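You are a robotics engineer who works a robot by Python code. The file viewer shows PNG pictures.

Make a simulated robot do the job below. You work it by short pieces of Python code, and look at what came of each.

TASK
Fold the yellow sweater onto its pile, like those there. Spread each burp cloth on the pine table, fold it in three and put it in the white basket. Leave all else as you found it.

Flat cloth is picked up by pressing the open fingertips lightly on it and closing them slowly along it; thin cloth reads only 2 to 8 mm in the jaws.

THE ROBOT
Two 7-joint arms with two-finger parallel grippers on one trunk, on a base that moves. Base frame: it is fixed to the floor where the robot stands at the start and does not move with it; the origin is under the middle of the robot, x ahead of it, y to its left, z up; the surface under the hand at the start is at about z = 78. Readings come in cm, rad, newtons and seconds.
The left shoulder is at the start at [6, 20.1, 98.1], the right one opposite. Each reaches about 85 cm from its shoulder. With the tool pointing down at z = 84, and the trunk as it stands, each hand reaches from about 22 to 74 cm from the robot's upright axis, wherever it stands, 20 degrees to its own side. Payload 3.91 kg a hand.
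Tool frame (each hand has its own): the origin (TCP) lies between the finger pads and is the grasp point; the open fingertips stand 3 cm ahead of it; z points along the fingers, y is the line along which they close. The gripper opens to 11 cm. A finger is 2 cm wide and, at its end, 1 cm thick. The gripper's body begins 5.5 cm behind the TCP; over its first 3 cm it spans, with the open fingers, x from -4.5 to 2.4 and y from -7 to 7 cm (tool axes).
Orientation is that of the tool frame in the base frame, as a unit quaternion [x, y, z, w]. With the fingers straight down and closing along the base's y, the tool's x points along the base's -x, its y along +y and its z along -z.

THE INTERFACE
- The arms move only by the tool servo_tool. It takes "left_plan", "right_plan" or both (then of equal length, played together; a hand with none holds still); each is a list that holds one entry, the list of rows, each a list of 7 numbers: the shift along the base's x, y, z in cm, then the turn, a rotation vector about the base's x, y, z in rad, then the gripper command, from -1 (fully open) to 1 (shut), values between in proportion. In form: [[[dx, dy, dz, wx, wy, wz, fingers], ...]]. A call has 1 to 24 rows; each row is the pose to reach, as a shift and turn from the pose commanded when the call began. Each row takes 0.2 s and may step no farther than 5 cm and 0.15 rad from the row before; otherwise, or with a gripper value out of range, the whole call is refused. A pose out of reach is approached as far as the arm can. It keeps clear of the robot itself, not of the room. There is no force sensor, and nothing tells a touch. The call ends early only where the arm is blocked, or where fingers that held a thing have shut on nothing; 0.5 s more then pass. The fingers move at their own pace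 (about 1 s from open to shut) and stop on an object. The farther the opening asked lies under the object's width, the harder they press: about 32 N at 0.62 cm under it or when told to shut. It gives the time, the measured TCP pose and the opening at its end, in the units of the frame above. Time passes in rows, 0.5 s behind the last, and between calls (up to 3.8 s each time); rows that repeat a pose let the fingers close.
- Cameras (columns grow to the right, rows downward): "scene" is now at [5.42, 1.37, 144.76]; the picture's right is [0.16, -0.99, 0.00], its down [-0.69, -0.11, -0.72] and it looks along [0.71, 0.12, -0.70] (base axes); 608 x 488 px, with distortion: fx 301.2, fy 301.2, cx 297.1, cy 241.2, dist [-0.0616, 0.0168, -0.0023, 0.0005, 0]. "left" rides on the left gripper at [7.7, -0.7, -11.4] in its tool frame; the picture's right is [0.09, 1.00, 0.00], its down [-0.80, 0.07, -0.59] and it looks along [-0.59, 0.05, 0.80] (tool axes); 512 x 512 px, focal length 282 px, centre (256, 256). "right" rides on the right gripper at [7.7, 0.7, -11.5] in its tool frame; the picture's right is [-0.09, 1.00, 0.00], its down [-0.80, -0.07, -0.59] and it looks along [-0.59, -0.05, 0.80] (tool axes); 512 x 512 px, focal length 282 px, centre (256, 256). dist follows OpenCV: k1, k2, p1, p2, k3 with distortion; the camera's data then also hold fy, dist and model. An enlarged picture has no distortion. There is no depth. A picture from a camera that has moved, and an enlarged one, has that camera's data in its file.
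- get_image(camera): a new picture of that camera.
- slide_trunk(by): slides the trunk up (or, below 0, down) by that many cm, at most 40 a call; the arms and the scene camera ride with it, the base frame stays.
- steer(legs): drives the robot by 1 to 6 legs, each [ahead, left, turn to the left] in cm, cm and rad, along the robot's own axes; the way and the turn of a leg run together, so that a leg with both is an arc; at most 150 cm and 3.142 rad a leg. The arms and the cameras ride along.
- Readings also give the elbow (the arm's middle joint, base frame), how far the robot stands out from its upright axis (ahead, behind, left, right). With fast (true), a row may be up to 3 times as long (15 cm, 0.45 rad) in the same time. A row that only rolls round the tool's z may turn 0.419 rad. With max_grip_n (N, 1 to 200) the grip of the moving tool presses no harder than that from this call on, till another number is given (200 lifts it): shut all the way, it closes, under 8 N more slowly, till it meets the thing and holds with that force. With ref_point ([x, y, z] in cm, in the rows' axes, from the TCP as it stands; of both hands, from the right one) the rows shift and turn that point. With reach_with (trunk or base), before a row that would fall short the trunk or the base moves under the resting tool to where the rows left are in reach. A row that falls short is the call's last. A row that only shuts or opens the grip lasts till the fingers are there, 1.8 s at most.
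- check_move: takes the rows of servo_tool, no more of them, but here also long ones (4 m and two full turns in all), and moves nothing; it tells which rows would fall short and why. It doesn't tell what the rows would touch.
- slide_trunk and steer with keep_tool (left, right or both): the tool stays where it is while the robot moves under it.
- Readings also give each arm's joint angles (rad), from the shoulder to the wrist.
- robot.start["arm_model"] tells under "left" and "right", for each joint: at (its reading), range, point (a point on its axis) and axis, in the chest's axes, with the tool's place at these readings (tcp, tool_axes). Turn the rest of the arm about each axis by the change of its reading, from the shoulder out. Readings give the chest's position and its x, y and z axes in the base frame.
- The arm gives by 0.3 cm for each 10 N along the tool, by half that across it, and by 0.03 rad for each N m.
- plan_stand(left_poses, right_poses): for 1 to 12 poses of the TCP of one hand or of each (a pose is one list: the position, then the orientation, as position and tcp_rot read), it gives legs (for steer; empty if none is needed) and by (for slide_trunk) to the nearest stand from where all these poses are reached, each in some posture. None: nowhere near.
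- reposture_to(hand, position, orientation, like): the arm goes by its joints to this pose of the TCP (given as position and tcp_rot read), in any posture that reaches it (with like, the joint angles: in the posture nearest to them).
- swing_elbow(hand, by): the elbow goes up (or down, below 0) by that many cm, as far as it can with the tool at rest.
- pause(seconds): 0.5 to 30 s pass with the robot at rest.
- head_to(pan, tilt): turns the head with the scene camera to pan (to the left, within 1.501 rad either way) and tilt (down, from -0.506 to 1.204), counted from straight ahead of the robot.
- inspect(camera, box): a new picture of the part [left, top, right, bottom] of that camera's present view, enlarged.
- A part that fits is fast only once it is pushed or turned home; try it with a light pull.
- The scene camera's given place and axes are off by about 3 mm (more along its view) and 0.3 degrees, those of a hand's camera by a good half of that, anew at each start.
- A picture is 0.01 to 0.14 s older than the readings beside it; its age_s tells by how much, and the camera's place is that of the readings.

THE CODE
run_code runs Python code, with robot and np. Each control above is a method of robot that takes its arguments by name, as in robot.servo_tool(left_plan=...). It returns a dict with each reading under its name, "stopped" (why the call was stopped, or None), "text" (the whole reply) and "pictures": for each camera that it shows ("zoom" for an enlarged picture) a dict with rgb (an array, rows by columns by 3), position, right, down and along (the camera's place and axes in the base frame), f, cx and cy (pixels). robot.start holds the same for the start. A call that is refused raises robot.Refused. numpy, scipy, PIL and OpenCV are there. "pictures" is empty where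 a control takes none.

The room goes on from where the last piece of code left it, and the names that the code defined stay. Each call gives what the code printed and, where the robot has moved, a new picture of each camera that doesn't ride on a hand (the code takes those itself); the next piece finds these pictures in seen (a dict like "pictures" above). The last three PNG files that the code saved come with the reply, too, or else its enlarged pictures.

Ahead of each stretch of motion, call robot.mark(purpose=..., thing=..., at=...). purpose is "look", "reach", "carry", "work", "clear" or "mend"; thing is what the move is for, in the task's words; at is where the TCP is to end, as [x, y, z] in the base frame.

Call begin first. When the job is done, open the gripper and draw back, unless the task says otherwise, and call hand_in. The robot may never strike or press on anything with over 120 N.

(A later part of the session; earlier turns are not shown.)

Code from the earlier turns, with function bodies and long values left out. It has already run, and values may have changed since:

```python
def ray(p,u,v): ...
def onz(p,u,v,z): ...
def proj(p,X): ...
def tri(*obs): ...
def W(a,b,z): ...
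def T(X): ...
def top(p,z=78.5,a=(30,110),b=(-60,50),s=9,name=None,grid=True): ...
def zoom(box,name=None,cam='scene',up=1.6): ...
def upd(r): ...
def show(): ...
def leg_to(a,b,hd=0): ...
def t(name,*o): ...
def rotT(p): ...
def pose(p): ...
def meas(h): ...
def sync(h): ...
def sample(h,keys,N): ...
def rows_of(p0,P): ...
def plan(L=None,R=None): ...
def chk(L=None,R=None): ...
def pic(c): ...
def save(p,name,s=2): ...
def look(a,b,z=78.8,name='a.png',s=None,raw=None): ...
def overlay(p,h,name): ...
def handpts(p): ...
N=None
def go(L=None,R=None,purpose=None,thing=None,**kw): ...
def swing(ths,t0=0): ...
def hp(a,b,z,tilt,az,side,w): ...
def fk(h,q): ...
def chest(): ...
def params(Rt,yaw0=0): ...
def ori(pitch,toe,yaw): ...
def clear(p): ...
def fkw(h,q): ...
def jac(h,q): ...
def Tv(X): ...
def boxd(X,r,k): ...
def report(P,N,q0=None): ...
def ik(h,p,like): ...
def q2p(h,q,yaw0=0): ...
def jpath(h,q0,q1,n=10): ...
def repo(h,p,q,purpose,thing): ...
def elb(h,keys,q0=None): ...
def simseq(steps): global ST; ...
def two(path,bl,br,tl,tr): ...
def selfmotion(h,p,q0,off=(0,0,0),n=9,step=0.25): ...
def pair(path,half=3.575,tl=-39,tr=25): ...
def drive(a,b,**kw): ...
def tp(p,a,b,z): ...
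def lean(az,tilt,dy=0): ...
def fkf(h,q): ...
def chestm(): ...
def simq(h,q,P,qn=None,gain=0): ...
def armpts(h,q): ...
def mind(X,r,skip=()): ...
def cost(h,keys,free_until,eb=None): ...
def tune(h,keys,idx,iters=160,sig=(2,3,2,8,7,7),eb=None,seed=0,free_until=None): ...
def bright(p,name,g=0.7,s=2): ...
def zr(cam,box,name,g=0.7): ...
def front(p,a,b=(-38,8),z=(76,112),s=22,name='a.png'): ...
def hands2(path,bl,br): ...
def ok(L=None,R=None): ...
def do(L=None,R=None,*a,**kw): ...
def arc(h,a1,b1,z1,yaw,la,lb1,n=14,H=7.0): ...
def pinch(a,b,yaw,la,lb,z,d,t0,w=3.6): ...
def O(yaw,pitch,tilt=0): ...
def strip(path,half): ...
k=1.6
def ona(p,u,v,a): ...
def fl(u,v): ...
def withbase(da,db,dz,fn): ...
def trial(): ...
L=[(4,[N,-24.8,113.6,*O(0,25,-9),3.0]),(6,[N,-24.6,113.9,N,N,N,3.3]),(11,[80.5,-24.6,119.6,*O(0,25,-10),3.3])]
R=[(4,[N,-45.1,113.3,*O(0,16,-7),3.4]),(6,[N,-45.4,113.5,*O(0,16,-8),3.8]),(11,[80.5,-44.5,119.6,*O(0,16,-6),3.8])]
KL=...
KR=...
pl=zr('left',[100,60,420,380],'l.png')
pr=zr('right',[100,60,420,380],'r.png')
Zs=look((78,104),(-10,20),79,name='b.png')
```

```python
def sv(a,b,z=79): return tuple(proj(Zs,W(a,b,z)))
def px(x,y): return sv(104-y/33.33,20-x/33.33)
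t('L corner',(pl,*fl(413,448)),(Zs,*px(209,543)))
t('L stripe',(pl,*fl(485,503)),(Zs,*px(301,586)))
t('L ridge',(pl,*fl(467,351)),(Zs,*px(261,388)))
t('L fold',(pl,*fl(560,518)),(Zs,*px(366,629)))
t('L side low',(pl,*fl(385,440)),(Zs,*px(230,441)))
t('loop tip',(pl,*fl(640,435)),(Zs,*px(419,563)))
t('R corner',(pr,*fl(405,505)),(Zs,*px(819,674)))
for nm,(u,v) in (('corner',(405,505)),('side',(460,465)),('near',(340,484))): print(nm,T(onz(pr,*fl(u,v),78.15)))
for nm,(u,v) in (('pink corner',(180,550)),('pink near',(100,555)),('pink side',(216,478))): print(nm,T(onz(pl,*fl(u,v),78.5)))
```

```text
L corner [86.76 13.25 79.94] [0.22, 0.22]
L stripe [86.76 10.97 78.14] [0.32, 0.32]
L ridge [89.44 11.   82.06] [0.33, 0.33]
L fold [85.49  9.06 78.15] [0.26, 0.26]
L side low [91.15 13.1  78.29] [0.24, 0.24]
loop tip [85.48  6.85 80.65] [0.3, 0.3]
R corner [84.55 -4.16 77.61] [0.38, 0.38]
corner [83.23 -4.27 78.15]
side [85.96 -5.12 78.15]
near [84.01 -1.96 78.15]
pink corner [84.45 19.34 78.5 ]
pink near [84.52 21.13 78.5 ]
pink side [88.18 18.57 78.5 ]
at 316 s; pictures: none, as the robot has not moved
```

```python
L=[(4,[86.8,12.6,80.3,*lean(-12,40),3.8]),(6,[87.8,12.3,78.7,N,N,N,3.8]),(7,[N,N,78.7,N,N,N,3.8]),(12,[87.8,12.0,78.7,N,N,N,0]),(14,[N,N,78.75,N,N,N,0]),(19,[82.5,12,81,*lean(-12,40),0])]
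R=[(4,[85.2,-3.9,80.0,*lean(20,41),3.4]),(6,[86.2,-3.5,78.55,N,N,N,3.4]),(7,[N,N,78.55,N,N,N,3.4]),(12,[86.1,-3.2,78.55,N,N,N,0]),(14,[N,N,78.6,N,N,N,0]),(19,[82,-7.5,81,*lean(16,40),0])]
do(L,R,'reach','green burp cloth')
pl=zr('left',[100,60,420,380],'l.png'); pr=zr('right',[100,60,420,380],'r.png'); Zs=look((74,104),(-14,22),79,name='b.png')
```

```text
left 19 rows; hand: {'table': 0.1} arm: {} end elb [ 49.  30. 119.] q [ 0.64  1.14  0.57  1.57 -2.23  0.36  1.25] lim {} dq 0.09
  right 19 rows; hand: {'table': -0.1} arm: {'shelf': 4.7} end elb [ 52. -17. 125.] q [-0.6   1.36 -0.4   1.4   0.46 -0.13 -0.25] lim {} dq 0.08
  hands apart 4.6 arms 4.6
  left at [ 82.5   11.96  81.   -11.84  39.14  -8.35   0.24] err [-0.   -0.04  0.    0.16  0.01 -0.03] elb [ 49.  30. 119.]
  right at [82.02 -7.5  80.96 16.03 38.52 11.03  0.21] err [ 0.02  0.   -0.04  0.03  0.07  0.01] elb [ 51. -17. 125.]
at 322 s; pictures: scene, l.png, r.png, b.png
```

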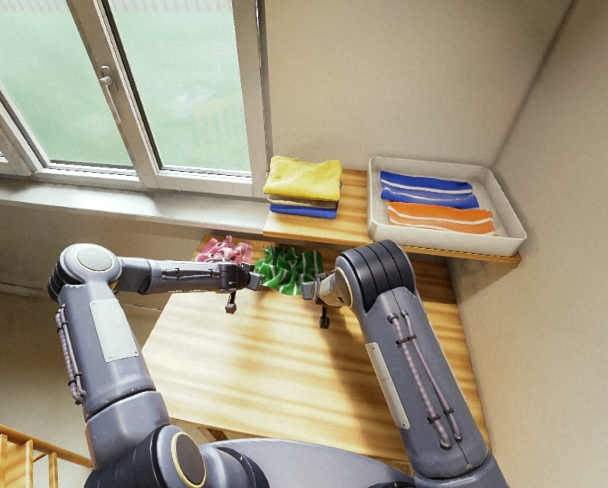

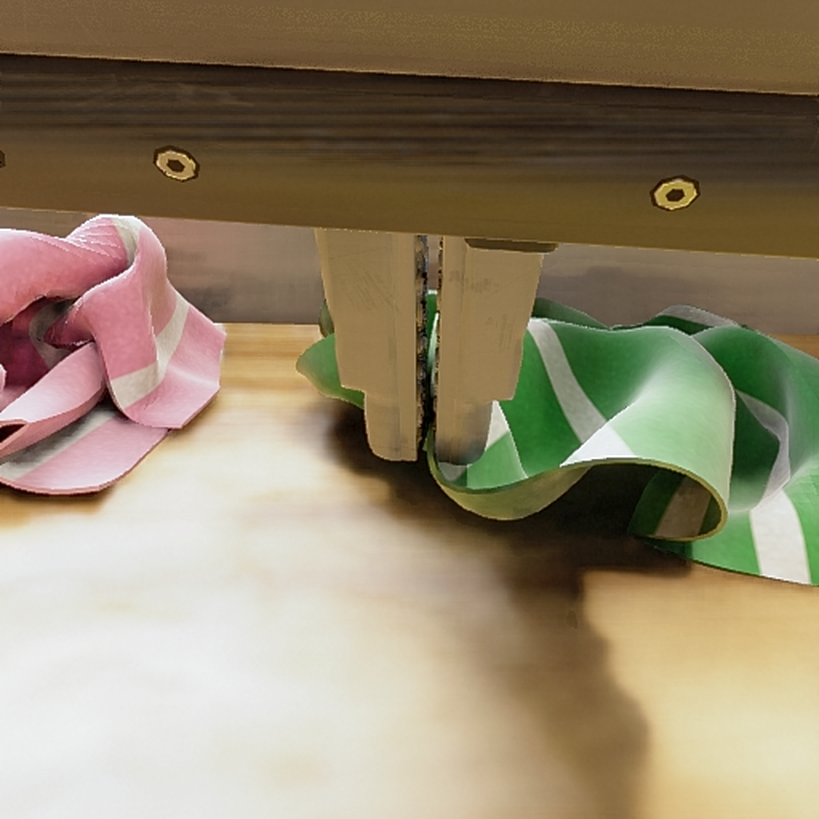

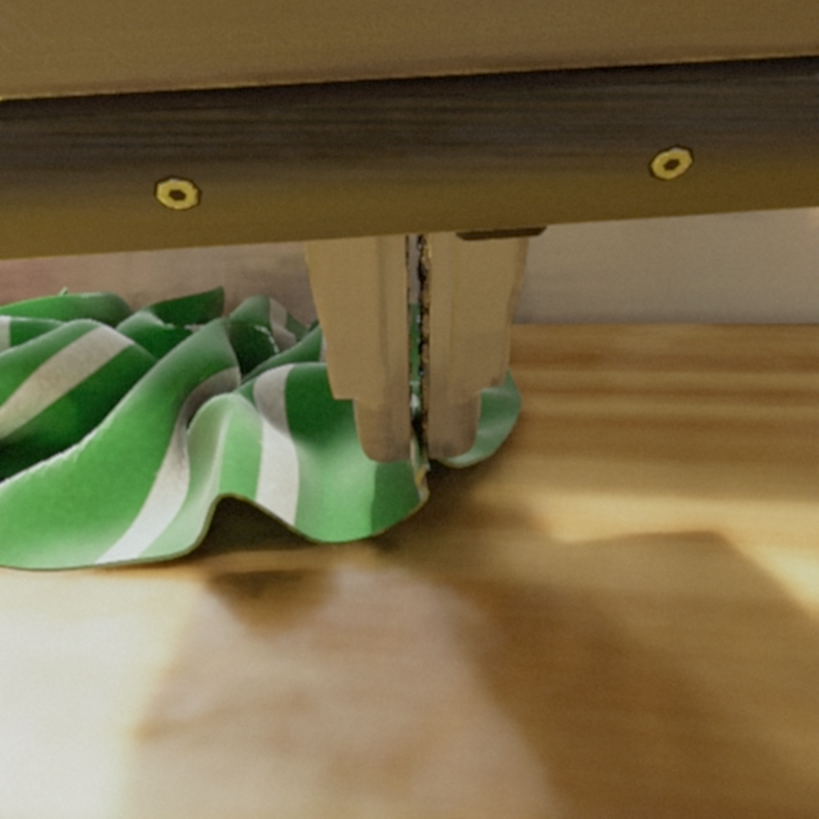

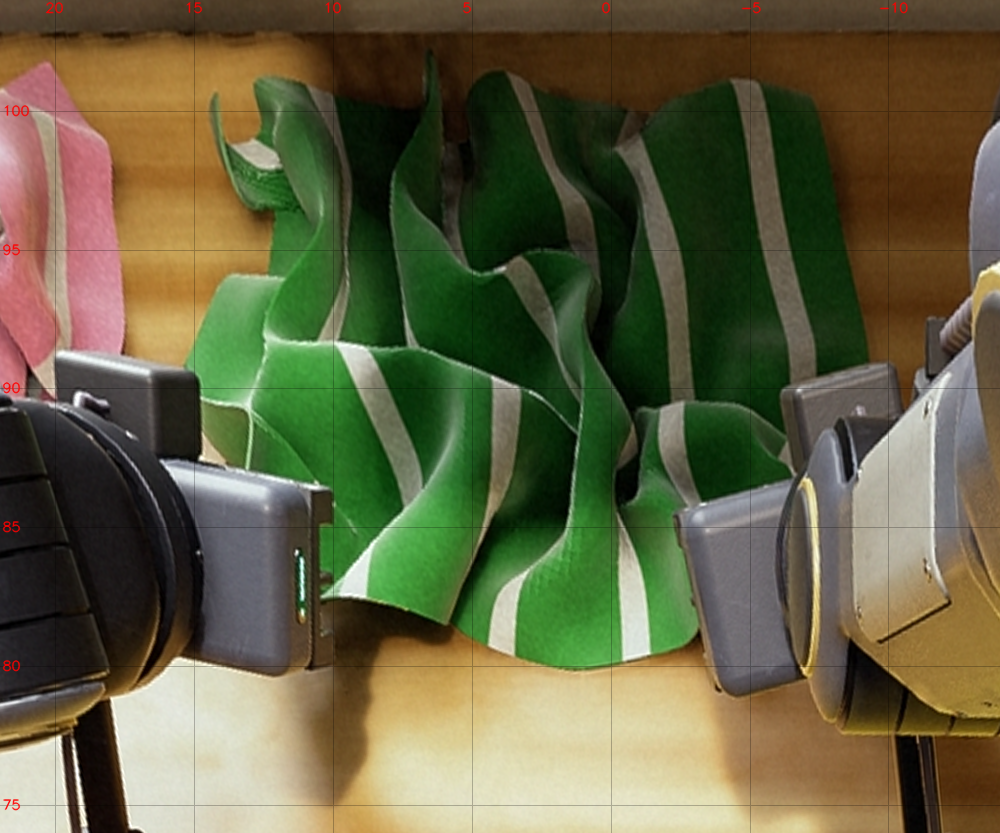

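```python
L1=[(6,[77.5,6,81.5,*lean(-8,38),0])]; R1=[(6,[77.5,-20,81.5,*lean(8,38),0])]
L2=[(6,[69.5,3,90,*lean(-3,30),0]),(13,[70,0.3,104.5,*lean(0,26),0])]; R2=[(6,[69.5,-24.5,90,*lean(3,30),0]),(13,[70,-27.7,104.5,*lean(0,26),0])]
do(L1,R1,'work','green burp cloth')
robot.mark(purpose='work',thing='green burp cloth',at=[round(float(v),1) for v in W(69,8.5,84)])
drive(11.5,-10)
do(L2,R2,'work','green burp cloth')
pl=zr('left',[0,0,511,400],'l.png'); pr=zr('right',[0,0,511,400],'r.png'); ps=zoom([240,170,460,380],'a.png')
```

```text
left 6 rows; hand: {'table': 2.4} arm: {} end elb [ 49.  30. 118.] q [ 0.64  1.18  0.7   1.79 -2.36  0.68  1.47] lim {} dq 0.06
  right 6 rows; hand: {'table': 2.4} arm: {} end elb [ 53. -26. 129.] q [-0.4   1.15 -0.33  1.74  0.32 -0.32 -0.24] lim {} dq 0.07
  left at [77.5   5.94 81.52 -8.1  37.82 -5.29  0.24] err [ 0.   -0.06  0.02 -0.1   0.19 -0.  ] elb [ 49.  30. 118.]
  right at [ 77.55 -19.98  81.52   8.09  37.74   5.15   0.21] err [ 0.05  0.02  0.02  0.09  0.11 -0.13] elb [ 53. -26. 129.]
left T [68.62  8.83 83.88] w 0.24 elbow [ 42.16  32.2  117.9 ] q [0.644, 1.178, 0.703, 1.803, -2.374, 0.686, 1.471]
right T [ 68.72 -17.67  83.89] w 0.21 elbow [ 45.82 -23.78 129.3 ] q [-0.394, 1.145, -0.312, 1.747, 0.36, -0.328, -0.29]
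robot [ 10.91 -10.21] 0.003 out [60.0, 29.0, 50.0, 29.0] trunk [-56.6, 2.4] stopped None t 325.0
  left 13 rows; hand: {'table': 3.9} arm: {} end elb [ 41.  25. 131.] q [ 0.3   0.84  0.97  1.59 -1.37  1.15  1.05] lim {} dq 0.11
  right 13 rows; hand: {'table': 3.9} arm: {} end elb [ 33. -25. 142.] q [-0.77  0.7  -0.91  1.64  0.31  0.58 -0.18] lim {} dq 0.09
  left at [ 70.04   0.35 104.47  -0.19  26.25  -0.25   0.24] err [ 0.04  0.05 -0.03 -0.19  0.25 -0.25] elb [ 41.  25. 131.]
  right at [ 70.04 -27.66 104.41   0.16  26.15  -0.04   0.21] err [ 0.04  0.04 -0.09  0.16  0.15 -0.04] elb [ 33. -25. 142.]
at 331 s; pictures: scene, l.png, r.png, a.png
```

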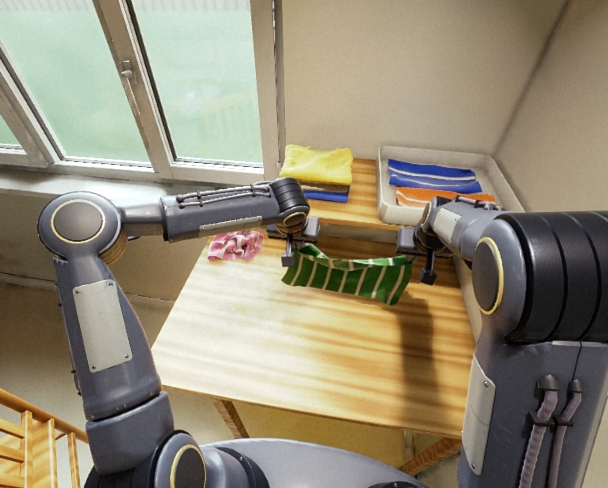

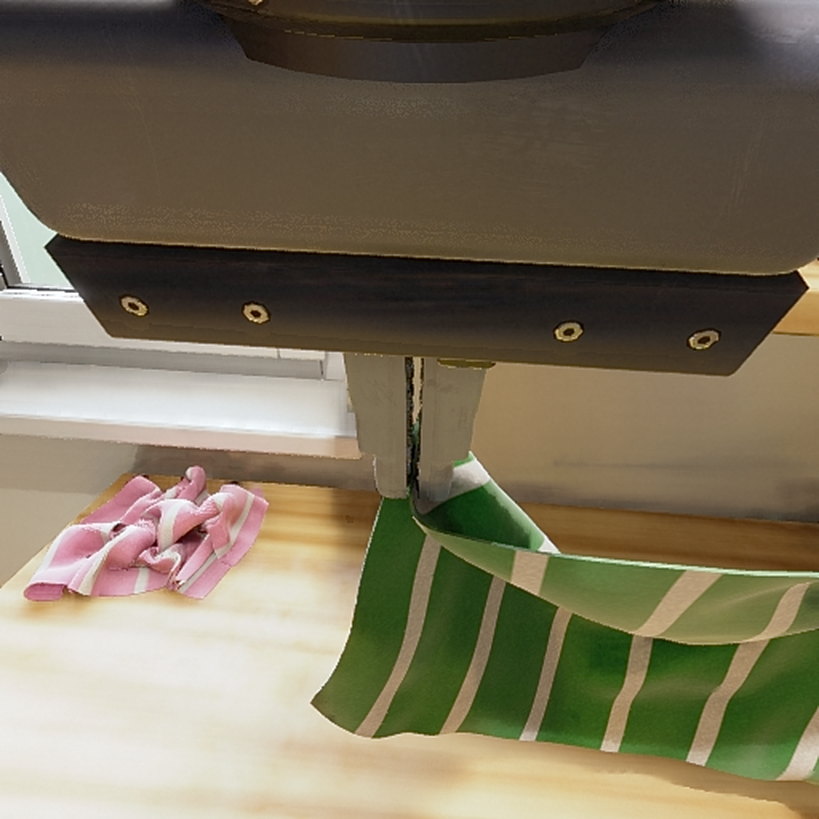

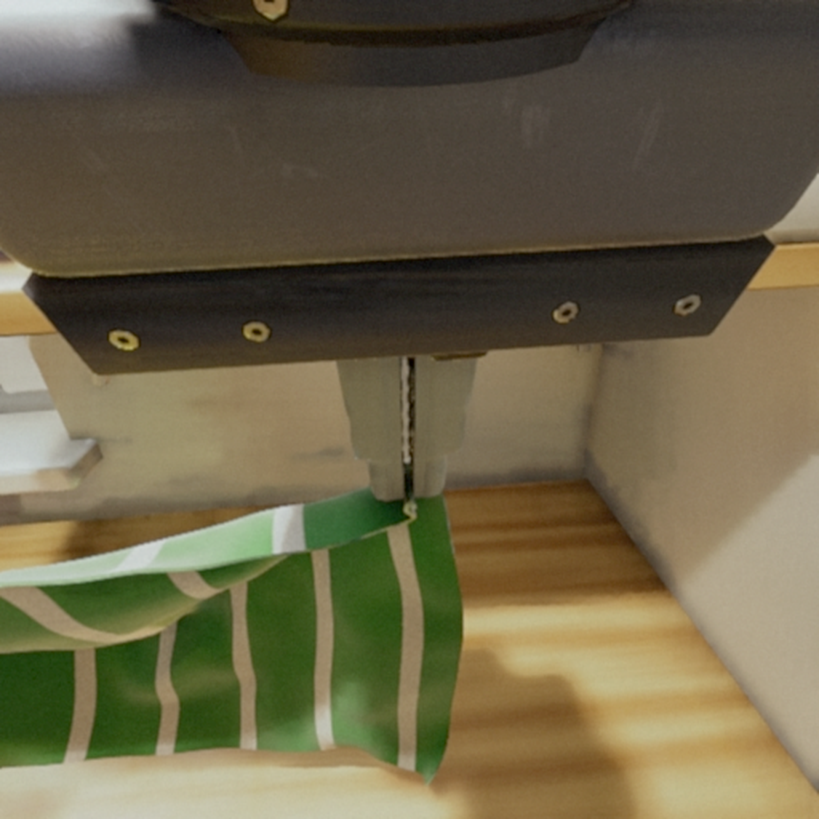

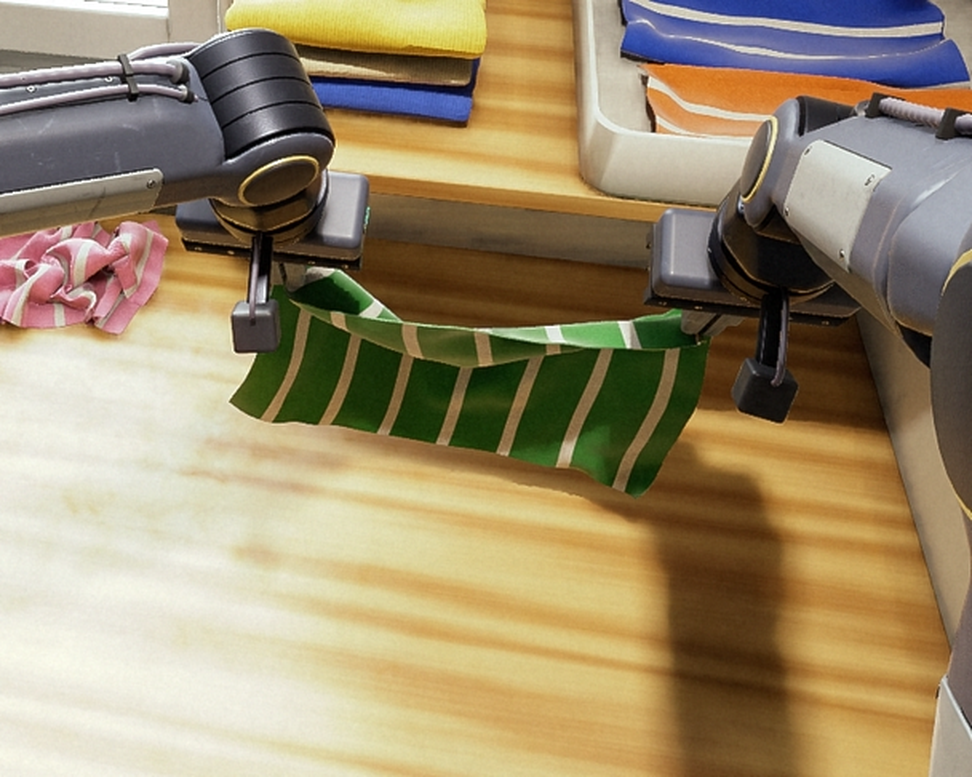

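```python
t('hem L corner',(ps,229/k,402/k),(pl,*fl(312,704)))
t('hem s1',(ps,268/k,421/k),(pl,*fl(366,736)))
t('hem s3',(ps,383/k,434/k),(pl,*fl(528,740)))
t('hem s4',(ps,442/k,444/k),(pl,*fl(611,751)),(pr,*fl(166,754)))
t('hem s7',(ps,619/k,490/k),(pr,*fl(407,769)))
t('hem R corner',(ps,638/k,498/k),(pr,*fl(430,785)))
t('top s2',(ps,337/k,313/k),(pl,*fl(530,552)))
t('top s3',(ps,409/k,328/k),(pl,*fl(703,570)))
t('top s6',(ps,633/k,348/k),(pr,*fl(290,551)))
zr('left',[150,110,350,310],'l.png'); zr('right',[150,110,350,310],'r.png');
```

```text
hem L corner [70.5   4.94 89.2 ] [0.18, 0.18]
hem s1 [69.45  1.75 88.78] [0.02, 0.02]
hem s3 [71.89 -7.34 85.61] [0.2, 0.2]
hem s4 [ 72.51 -12.52  84.05] [0.43, 0.12, 0.34]
hem s7 [ 69.66 -26.71  85.4 ] [0.21, 0.21]
hem R corner [ 68.27 -27.81  86.68] [0.19, 0.19]
top s2 [ 67.78  -3.62 103.89] [0.19, 0.19]
top s3 [ 67.29  -8.6  104.03] [0.03, 0.03]
top s6 [ 68.2  -23.62 103.36] [0.3, 0.3]
at 331 s; pictures: l.png, r.png
```

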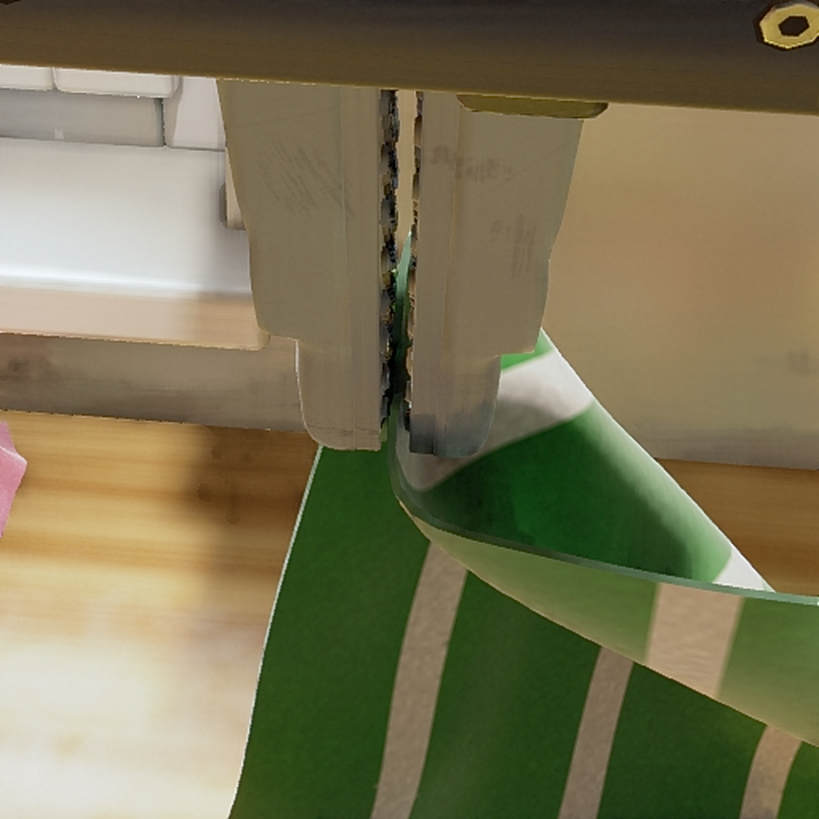

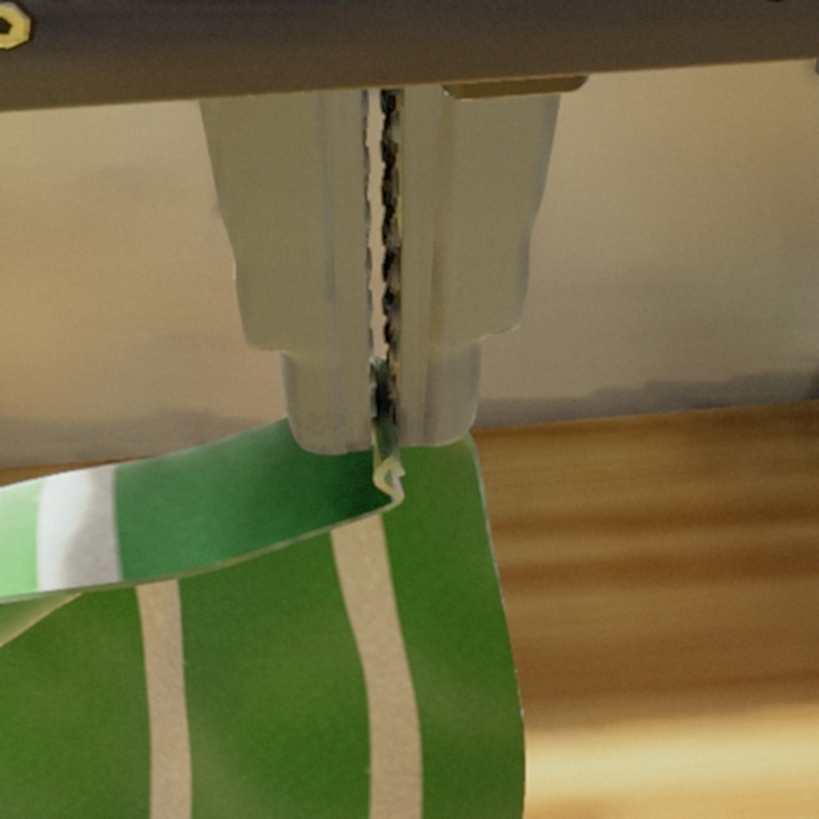

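```python
L,R=hands2([(3,69.8,101,26),(7,66.3,96.3,21),(12,59,89.5,10),(17,51,82.6,0),(22,44.5,79.4,-2)],0.3,-27.9)
do(L,R,'work','green burp cloth')
zr('left',[0,0,511,400],'l.png'); zr('right',[0,0,511,400],'r.png'); look((38,74),(-38,10),78.3,name='a.png')
```

```text
left 22 rows; hand: {'table': 1.4} arm: {} end elb [ 46.  26. 121.] q [ 0.39  1.16  0.68  2.15 -1.61  0.96  1.57] lim {} dq 0.05
  right 22 rows; hand: {'table': 1.4} arm: {} end elb [ 43. -27. 134.] q [-0.39  0.96 -0.49  2.2   0.43  0.12 -0.34] lim {} dq 0.05
  left at [44.45  0.36 79.44 -0.16 -1.75 -0.09  0.24] err [-0.05  0.06  0.04 -0.16  0.25 -0.09] elb [ 46.  26. 121.]
  right at [ 44.47 -27.83  79.47   0.2   -1.85   0.03   0.21] err [-0.03  0.07  0.07  0.2   0.15  0.03] elb [ 43. -27. 134.]
at 336 s; pictures: scene, l.png, r.png, a.png
```

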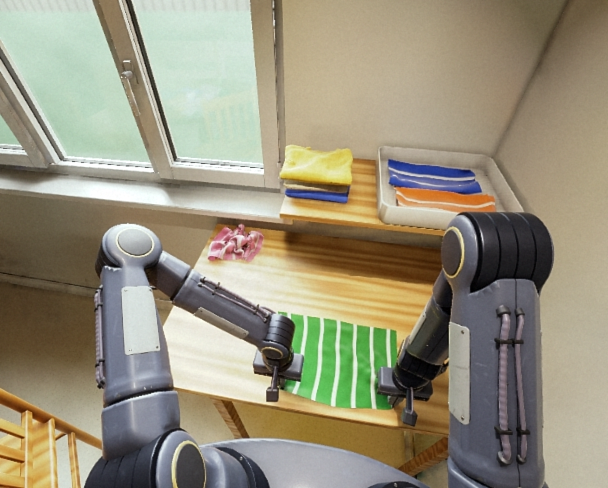

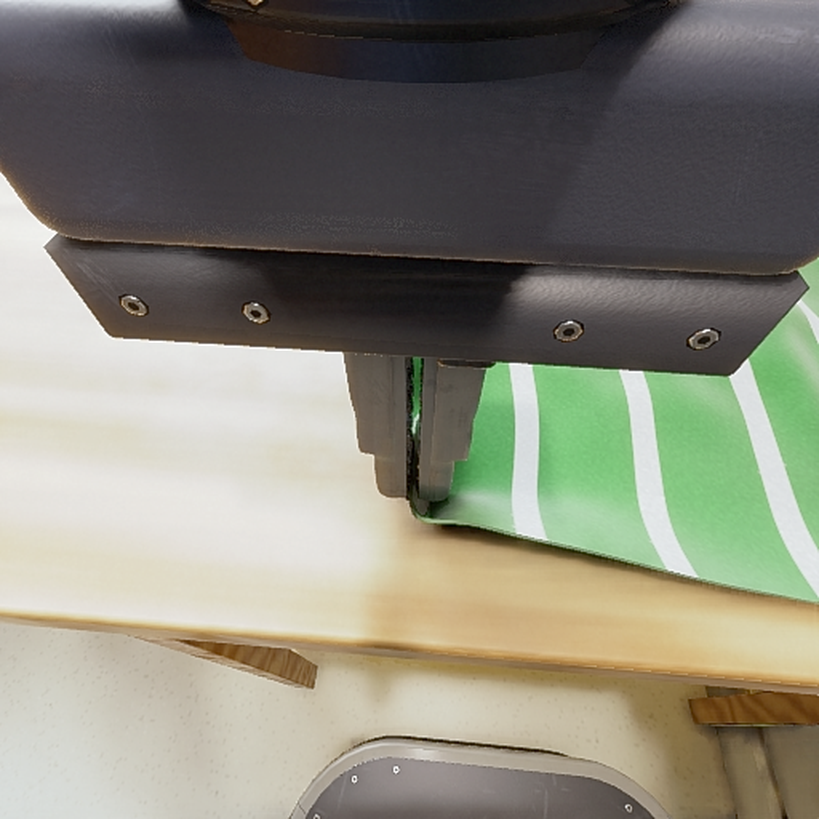

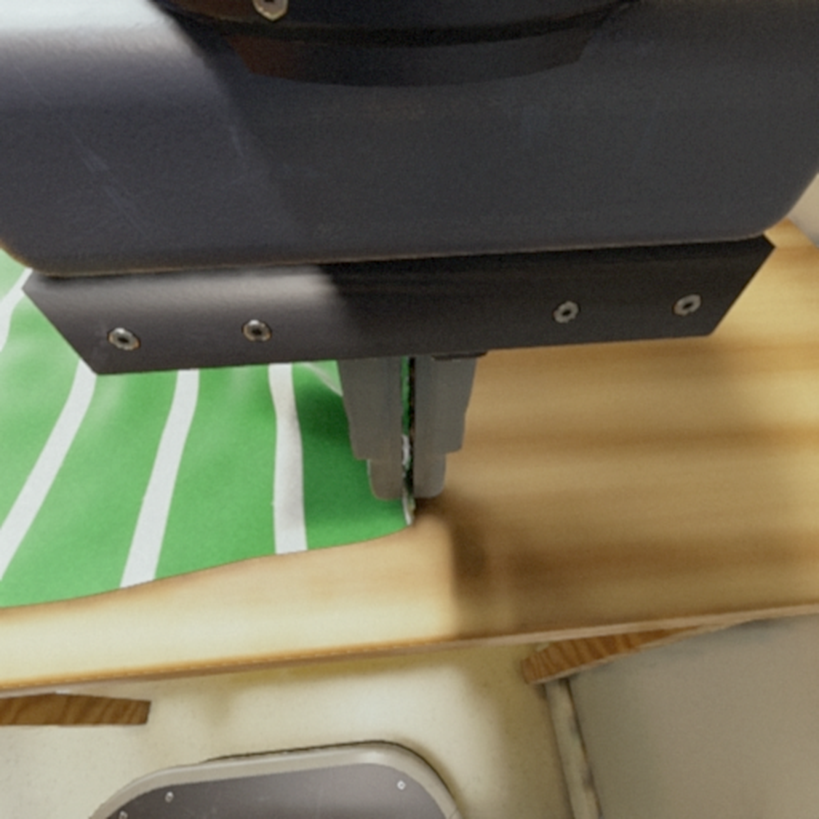

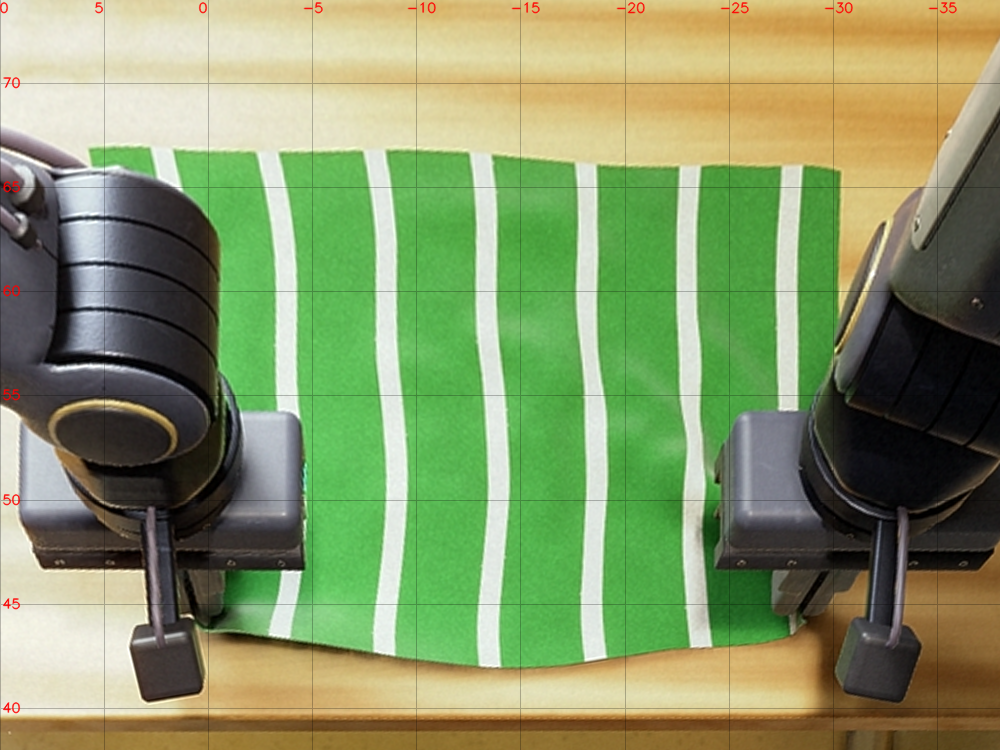

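```python
L=[(1,[44.4,0.4,79.0,0,0,0,0]),(3,[44.3,1.0,79.0,N,N,N,2.4]),(6,[44.1,4.8,79.2,N,N,N,2.4]),(9,[47.5,5,85,0,2,0,3.4]),(19,[64,-29,82.3,-2,8,0,3.6])]
R=[(1,[44.4,-27.9,79.0,0,0,0,0]),(3,[44.3,-28.5,79.0,N,N,N,2.4]),(6,[44.0,-31.8,79.1,N,N,N,2.4]),(10,[43.8,-31.8,82.3,0,0,0.6,3.6]),(19,[43.8,-31.2,82.3])]
do(L,R,'work','green burp cloth')
look((38,74),(-38,10),78.2,name='a.png'); top(pic('left'),78.2,(52,72),(-38,-18),40,'b.png'); top(pic('right'),78.2,(36,56),(-40,-18),40,'c.png');
```

```text
left 20 rows; hand: {'table': 1.0} arm: {} end elb [ 49.  -2. 114.] q [-0.36  1.63  0.8   0.88 -1.36  1.23  1.17] lim {} dq 0.18
  right 20 rows; hand: {'table': 1.0} arm: {} end elb [ 41. -30. 137.] q [-0.34  0.81 -0.53  2.28  0.37  0.11 -0.41] lim {} dq 0.05
  hands apart 1.8 arms 1.8
  left at [ 64.01 -28.99  82.3   -1.85   8.17   0.18   3.43] err [0.01 0.01 0.   0.15 0.17 0.18] elb [ 49.  -1. 115.]
  right at [ 43.83 -31.25  82.29   0.08  -0.18   0.37   3.53] err [ 0.03 -0.05 -0.01  0.08 -0.18 -0.23] elb [ 40. -30. 137.]
at 341 s; pictures: scene, a.png, b.png, c.png
```

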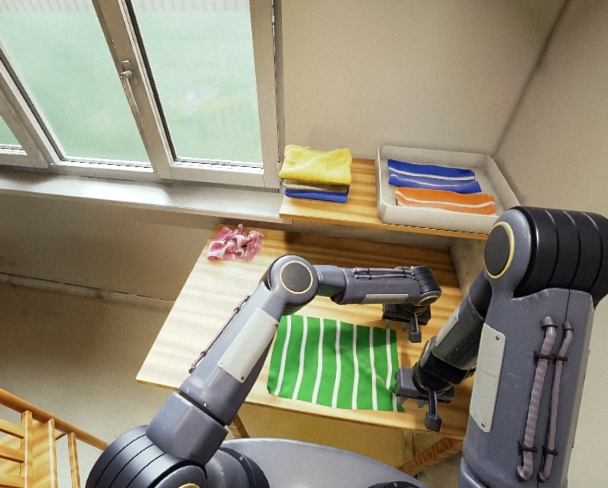

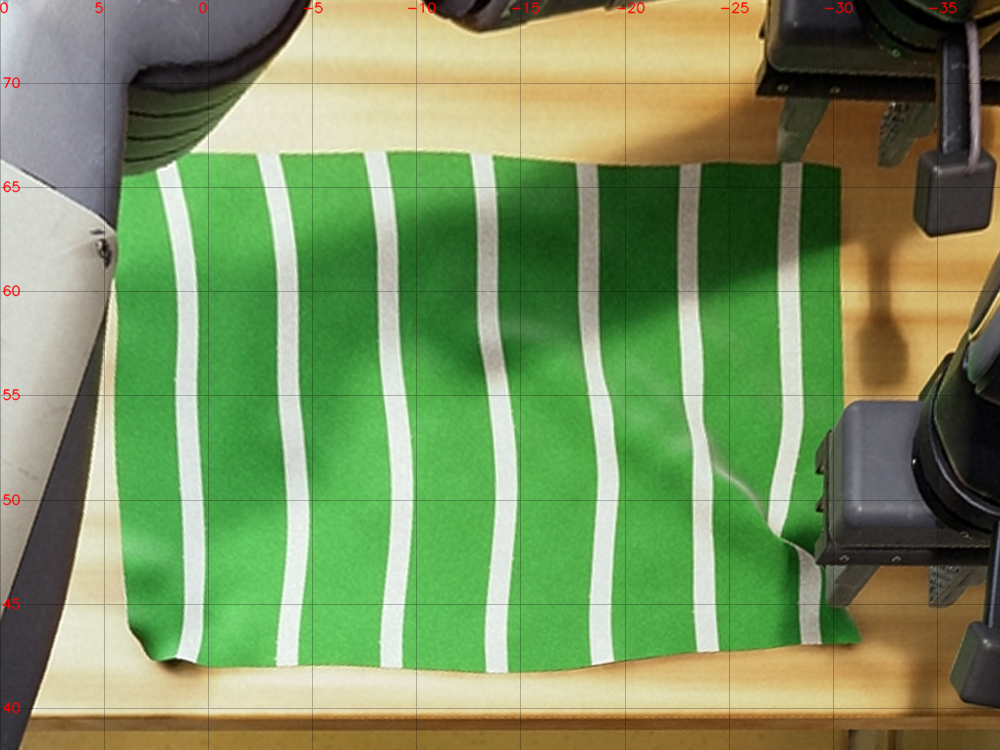

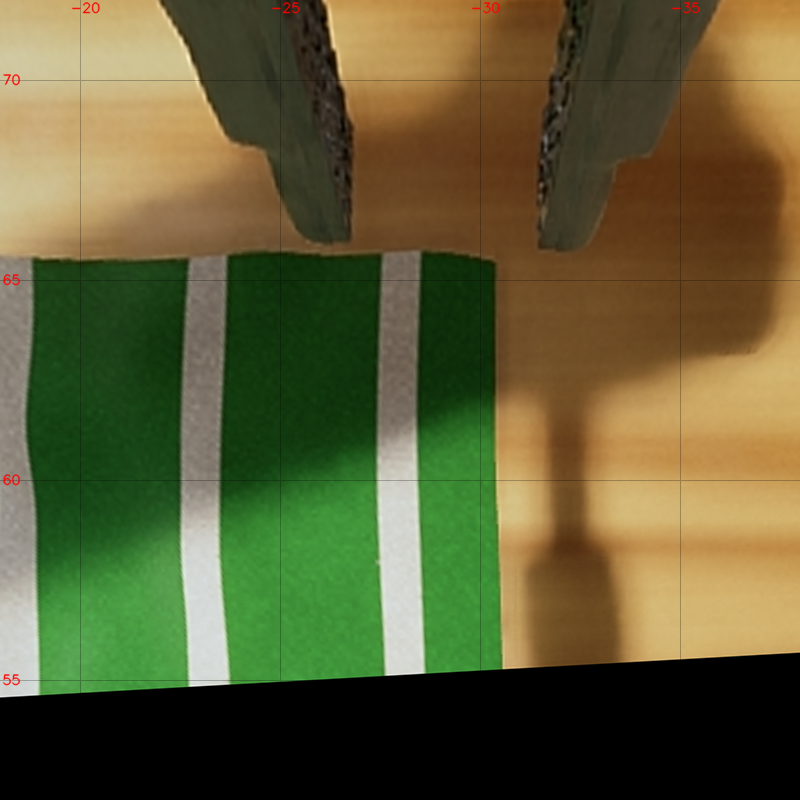

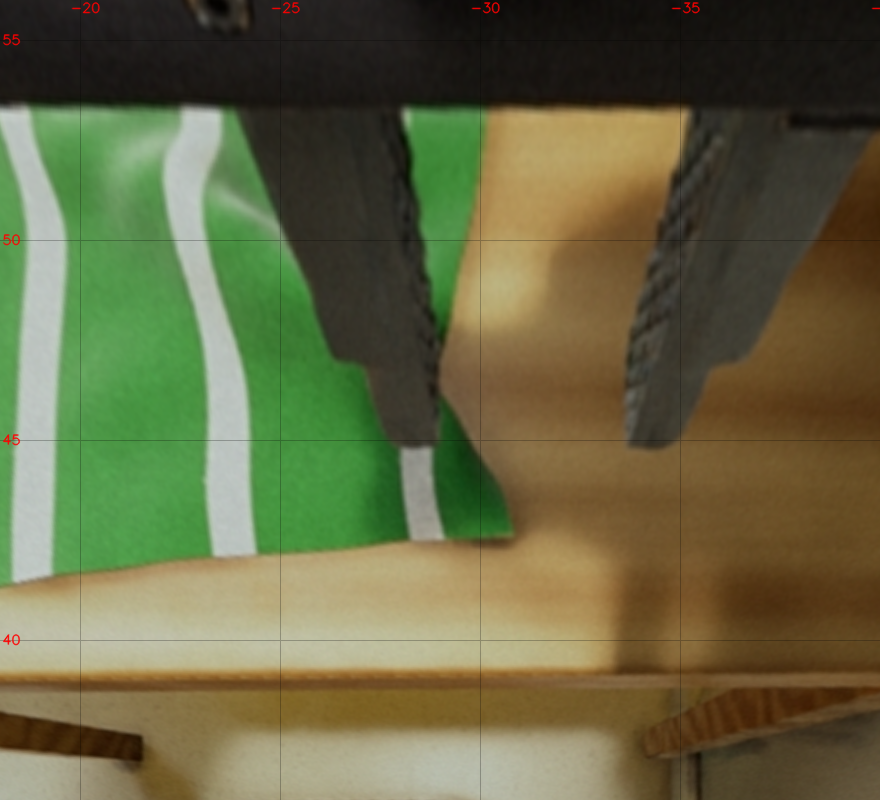

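```python
L=pinch(63.9,-29.4,0,5,0.6,78.06,(0.0,1.2),6)
L=[(3,[63.9,-29.3,80.6,0,5,0.6,3.6])]+L
R=[(3,[44.3,-29.6,79.3,0,0,0.6,3.6]),(5,[44.3,-29.6,78.02]),(8,[43.2,-29.9,77.98]),(9,[43.2,-29.9,77.97,N,N,N,3.6])]+pinch(43.2,-29.9,0,0,0.6,77.97,(0,1.2),6)[3:]
do(L,R,'reach','green burp cloth'); zr('right',[170,120,350,300],'a.png'); zr('left',[170,120,350,300],'b.png'); look((38,74),(-38,10),78.2,name='c.png');
```

```text
left 16 rows; hand: {'table': -0.1} arm: {} end elb [ 49.  -2. 112.] q [-0.34  1.7   0.78  0.81 -1.33  1.21  1.15] lim {} dq 0.04
  right 16 rows; hand: {'table': -0.1} arm: {} end elb [ 44. -30. 133.] q [-0.27  0.97 -0.4   2.26  0.4  -0.04 -0.36] lim {} dq 0.04
  hands apart 2.2 arms 2.2
  left at [ 63.92 -28.24  78.22  -0.03   4.86   0.79   0.32] err [ 0.02 -0.04  0.16 -0.03 -0.14  0.19] elb [ 49.  -2. 112.]
  right at [ 43.2  -28.8   78.13  -0.05  -0.14   0.6    0.32] err [-0.   -0.1   0.16 -0.05 -0.14 -0.  ] elb [ 44. -30. 133.]
at 345 s; pictures: scene, a.png, b.png, c.png
```

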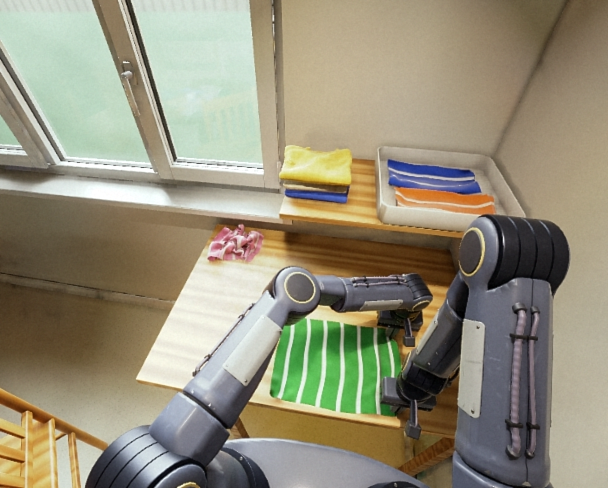

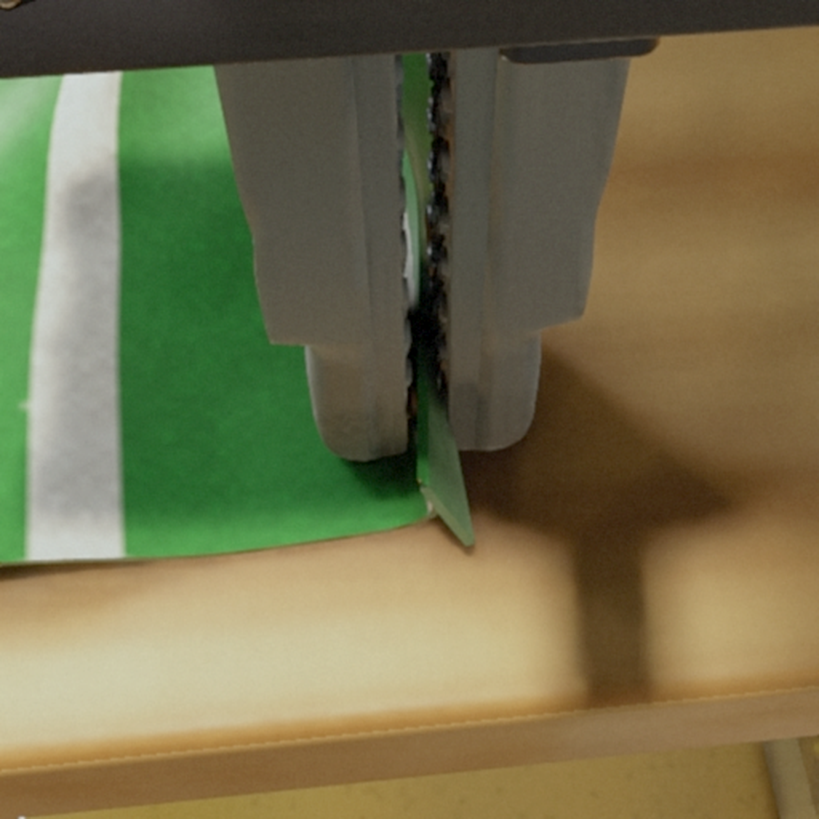

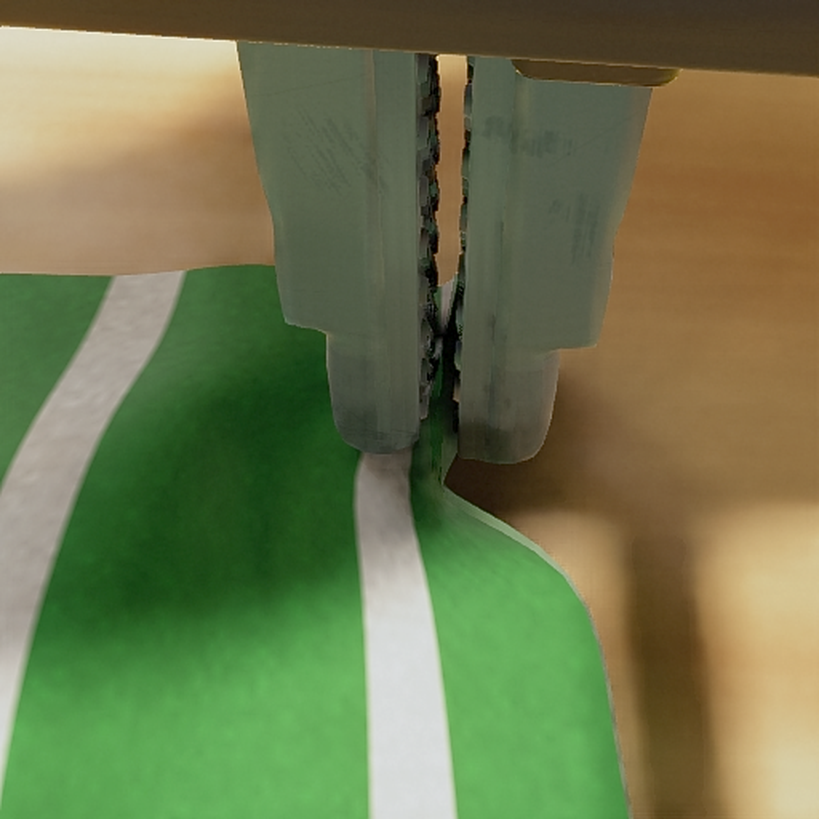

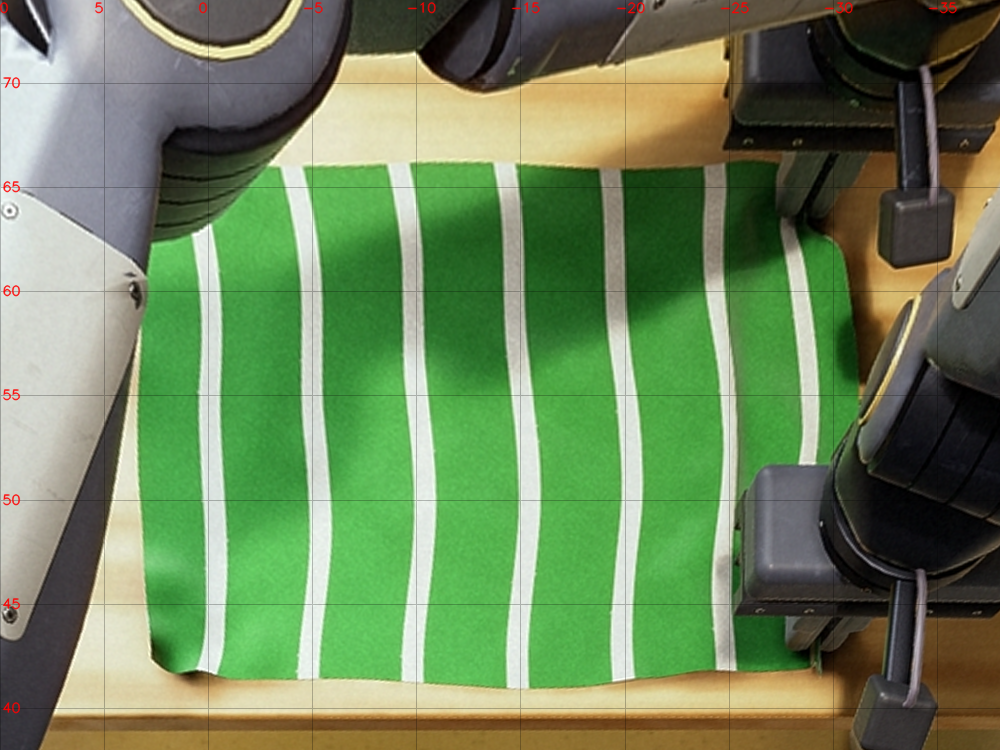

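```python
L=arc('left',63.9,-12.1,79.3,0,7,-12,H=4.5); R=arc('right',42.9,-13.4,79.3,0,0,-12,H=4.3)
do(L,R,'work','green burp cloth'); top(pic('left'),78.5,(52,72),(-26,-2),40,'b.png'); top(pic('right'),78.5,(36,56),(-26,-2),40,'c.png');
```

```text
left 14 rows; hand: {'table': 0.7} arm: {} end elb [ 50.  19. 116.] q [ 0.21  1.39  0.77  1.48 -1.45  0.88  1.18] lim {} dq 0.08
  right 14 rows; hand: {'table': 0.7} arm: {} end elb [ 30.  -5. 131.] q [-1.17  1.32 -0.64  2.01  0.64  0.43  0.18] lim {} dq 0.1
  hands apart 3.2 arms 3.2
  left at [ 63.99 -12.1   79.3   -0.26   7.02 -12.19   0.28] err [ 0.09  0.    0.   -0.26  0.02 -0.19] elb [ 50.  19. 116.]
  right at [ 42.85 -13.33  79.23  -0.06   0.25 -11.76   0.24] err [-0.05  0.07 -0.07 -0.06  0.25  0.24] elb [ 30.  -5. 131.]
at 349 s; pictures: scene, b.png, c.png
```

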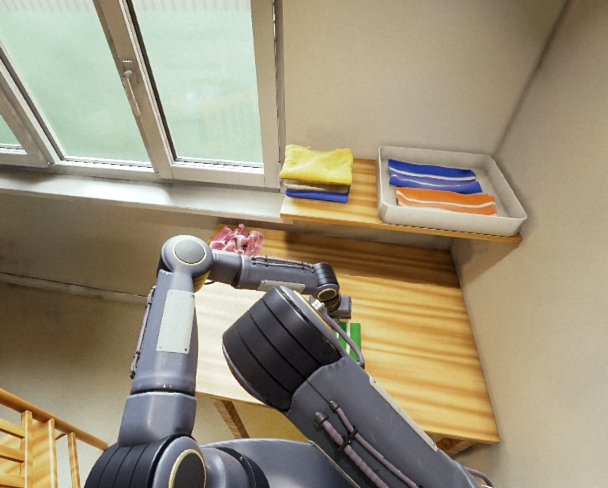

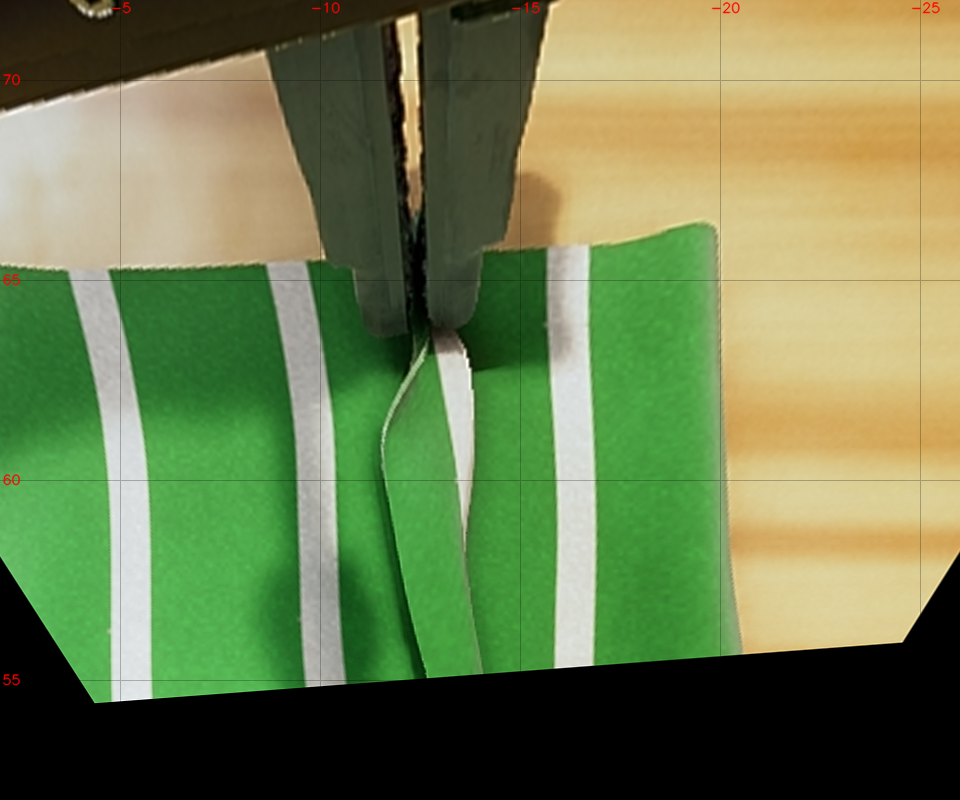

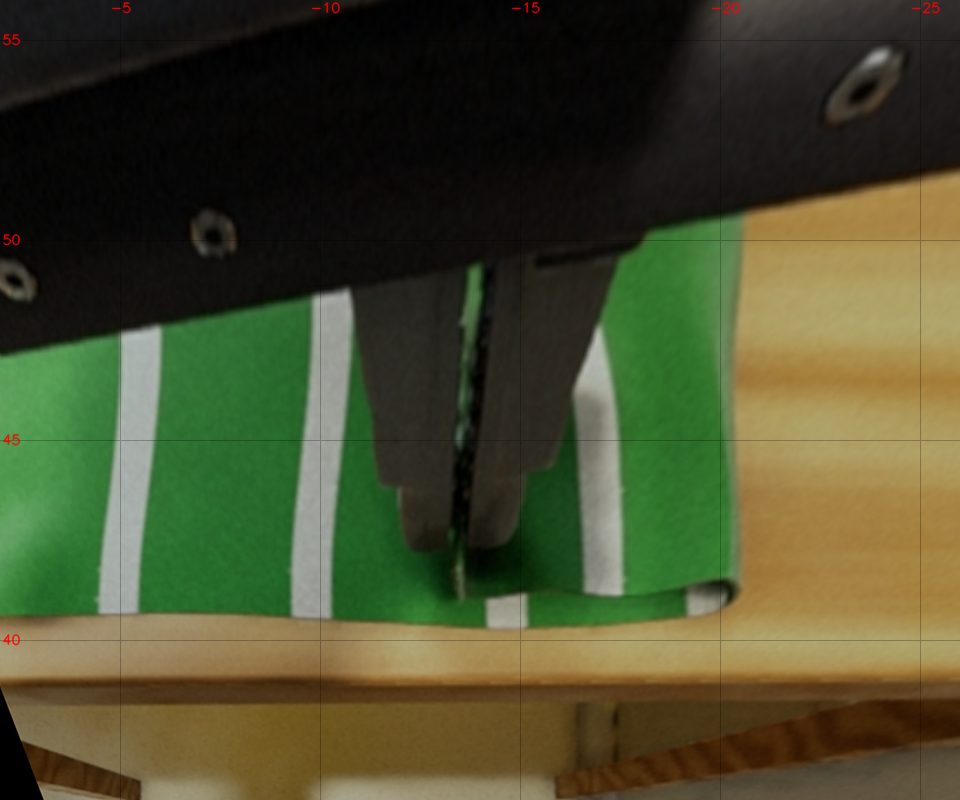

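```python
L=[(2,[63.7,-11.0,79.3,0,7,-12,0]),(4,[63.7,-10.6,79.25,0,7,-10,2.3]),(8,[63.8,-6.4,79.15,0,7,0,2.3]),(10,[63.8,-2.5,81,-1,7,-0.6,3.2]),(13,[63.9,2.6,81.7,-3,7,-0.6,3.6])]
R=[(2,[42.7,-12.7,79.3,0,0,-12,0]),(4,[42.7,-12.3,79.2,0,0,-10,2.3]),(8,[42.7,-7.2,79.05,0,0,0,2.3]),(10,[42.9,-3,81,0,0,-0.6,3.2]),(13,[43.3,1.8,81.7,0,0,-0.6,3.6])]
do(L,R,'reach','green burp cloth'); top(pic('left'),78.3,(52,72),(-16,10),36,'b.png'); top(pic('right'),78.3,(36,56),(-16,10),36,'c.png'); look((45,70),(-26,-2),78.4,name='a.png');
```

```text
left 13 rows; hand: {'table': 0.8} arm: {} end elb [ 46.  26. 120.] q [ 0.39  1.18  0.72  1.62 -1.44  0.99  1.  ] lim {} dq 0.05
  right 13 rows; hand: {'table': 0.8} arm: {} end elb [ 27.  -4. 131.] q [-1.28  1.31 -0.59  1.74  0.71  0.6   0.34] lim {} dq 0.08
  hands apart 2.9 arms 2.9
  left at [64.04  2.61 81.69 -2.79  6.84 -0.82  3.46] err [ 0.14  0.01 -0.01  0.21 -0.16 -0.22] elb [ 46.  26. 120.]
  right at [43.25  1.89 81.7  -0.03 -0.23 -0.78  3.53] err [-0.05  0.09  0.   -0.03 -0.23 -0.18] elb [ 26.  -4. 131.]
at 352 s; pictures: scene, b.png, c.png, a.png
```

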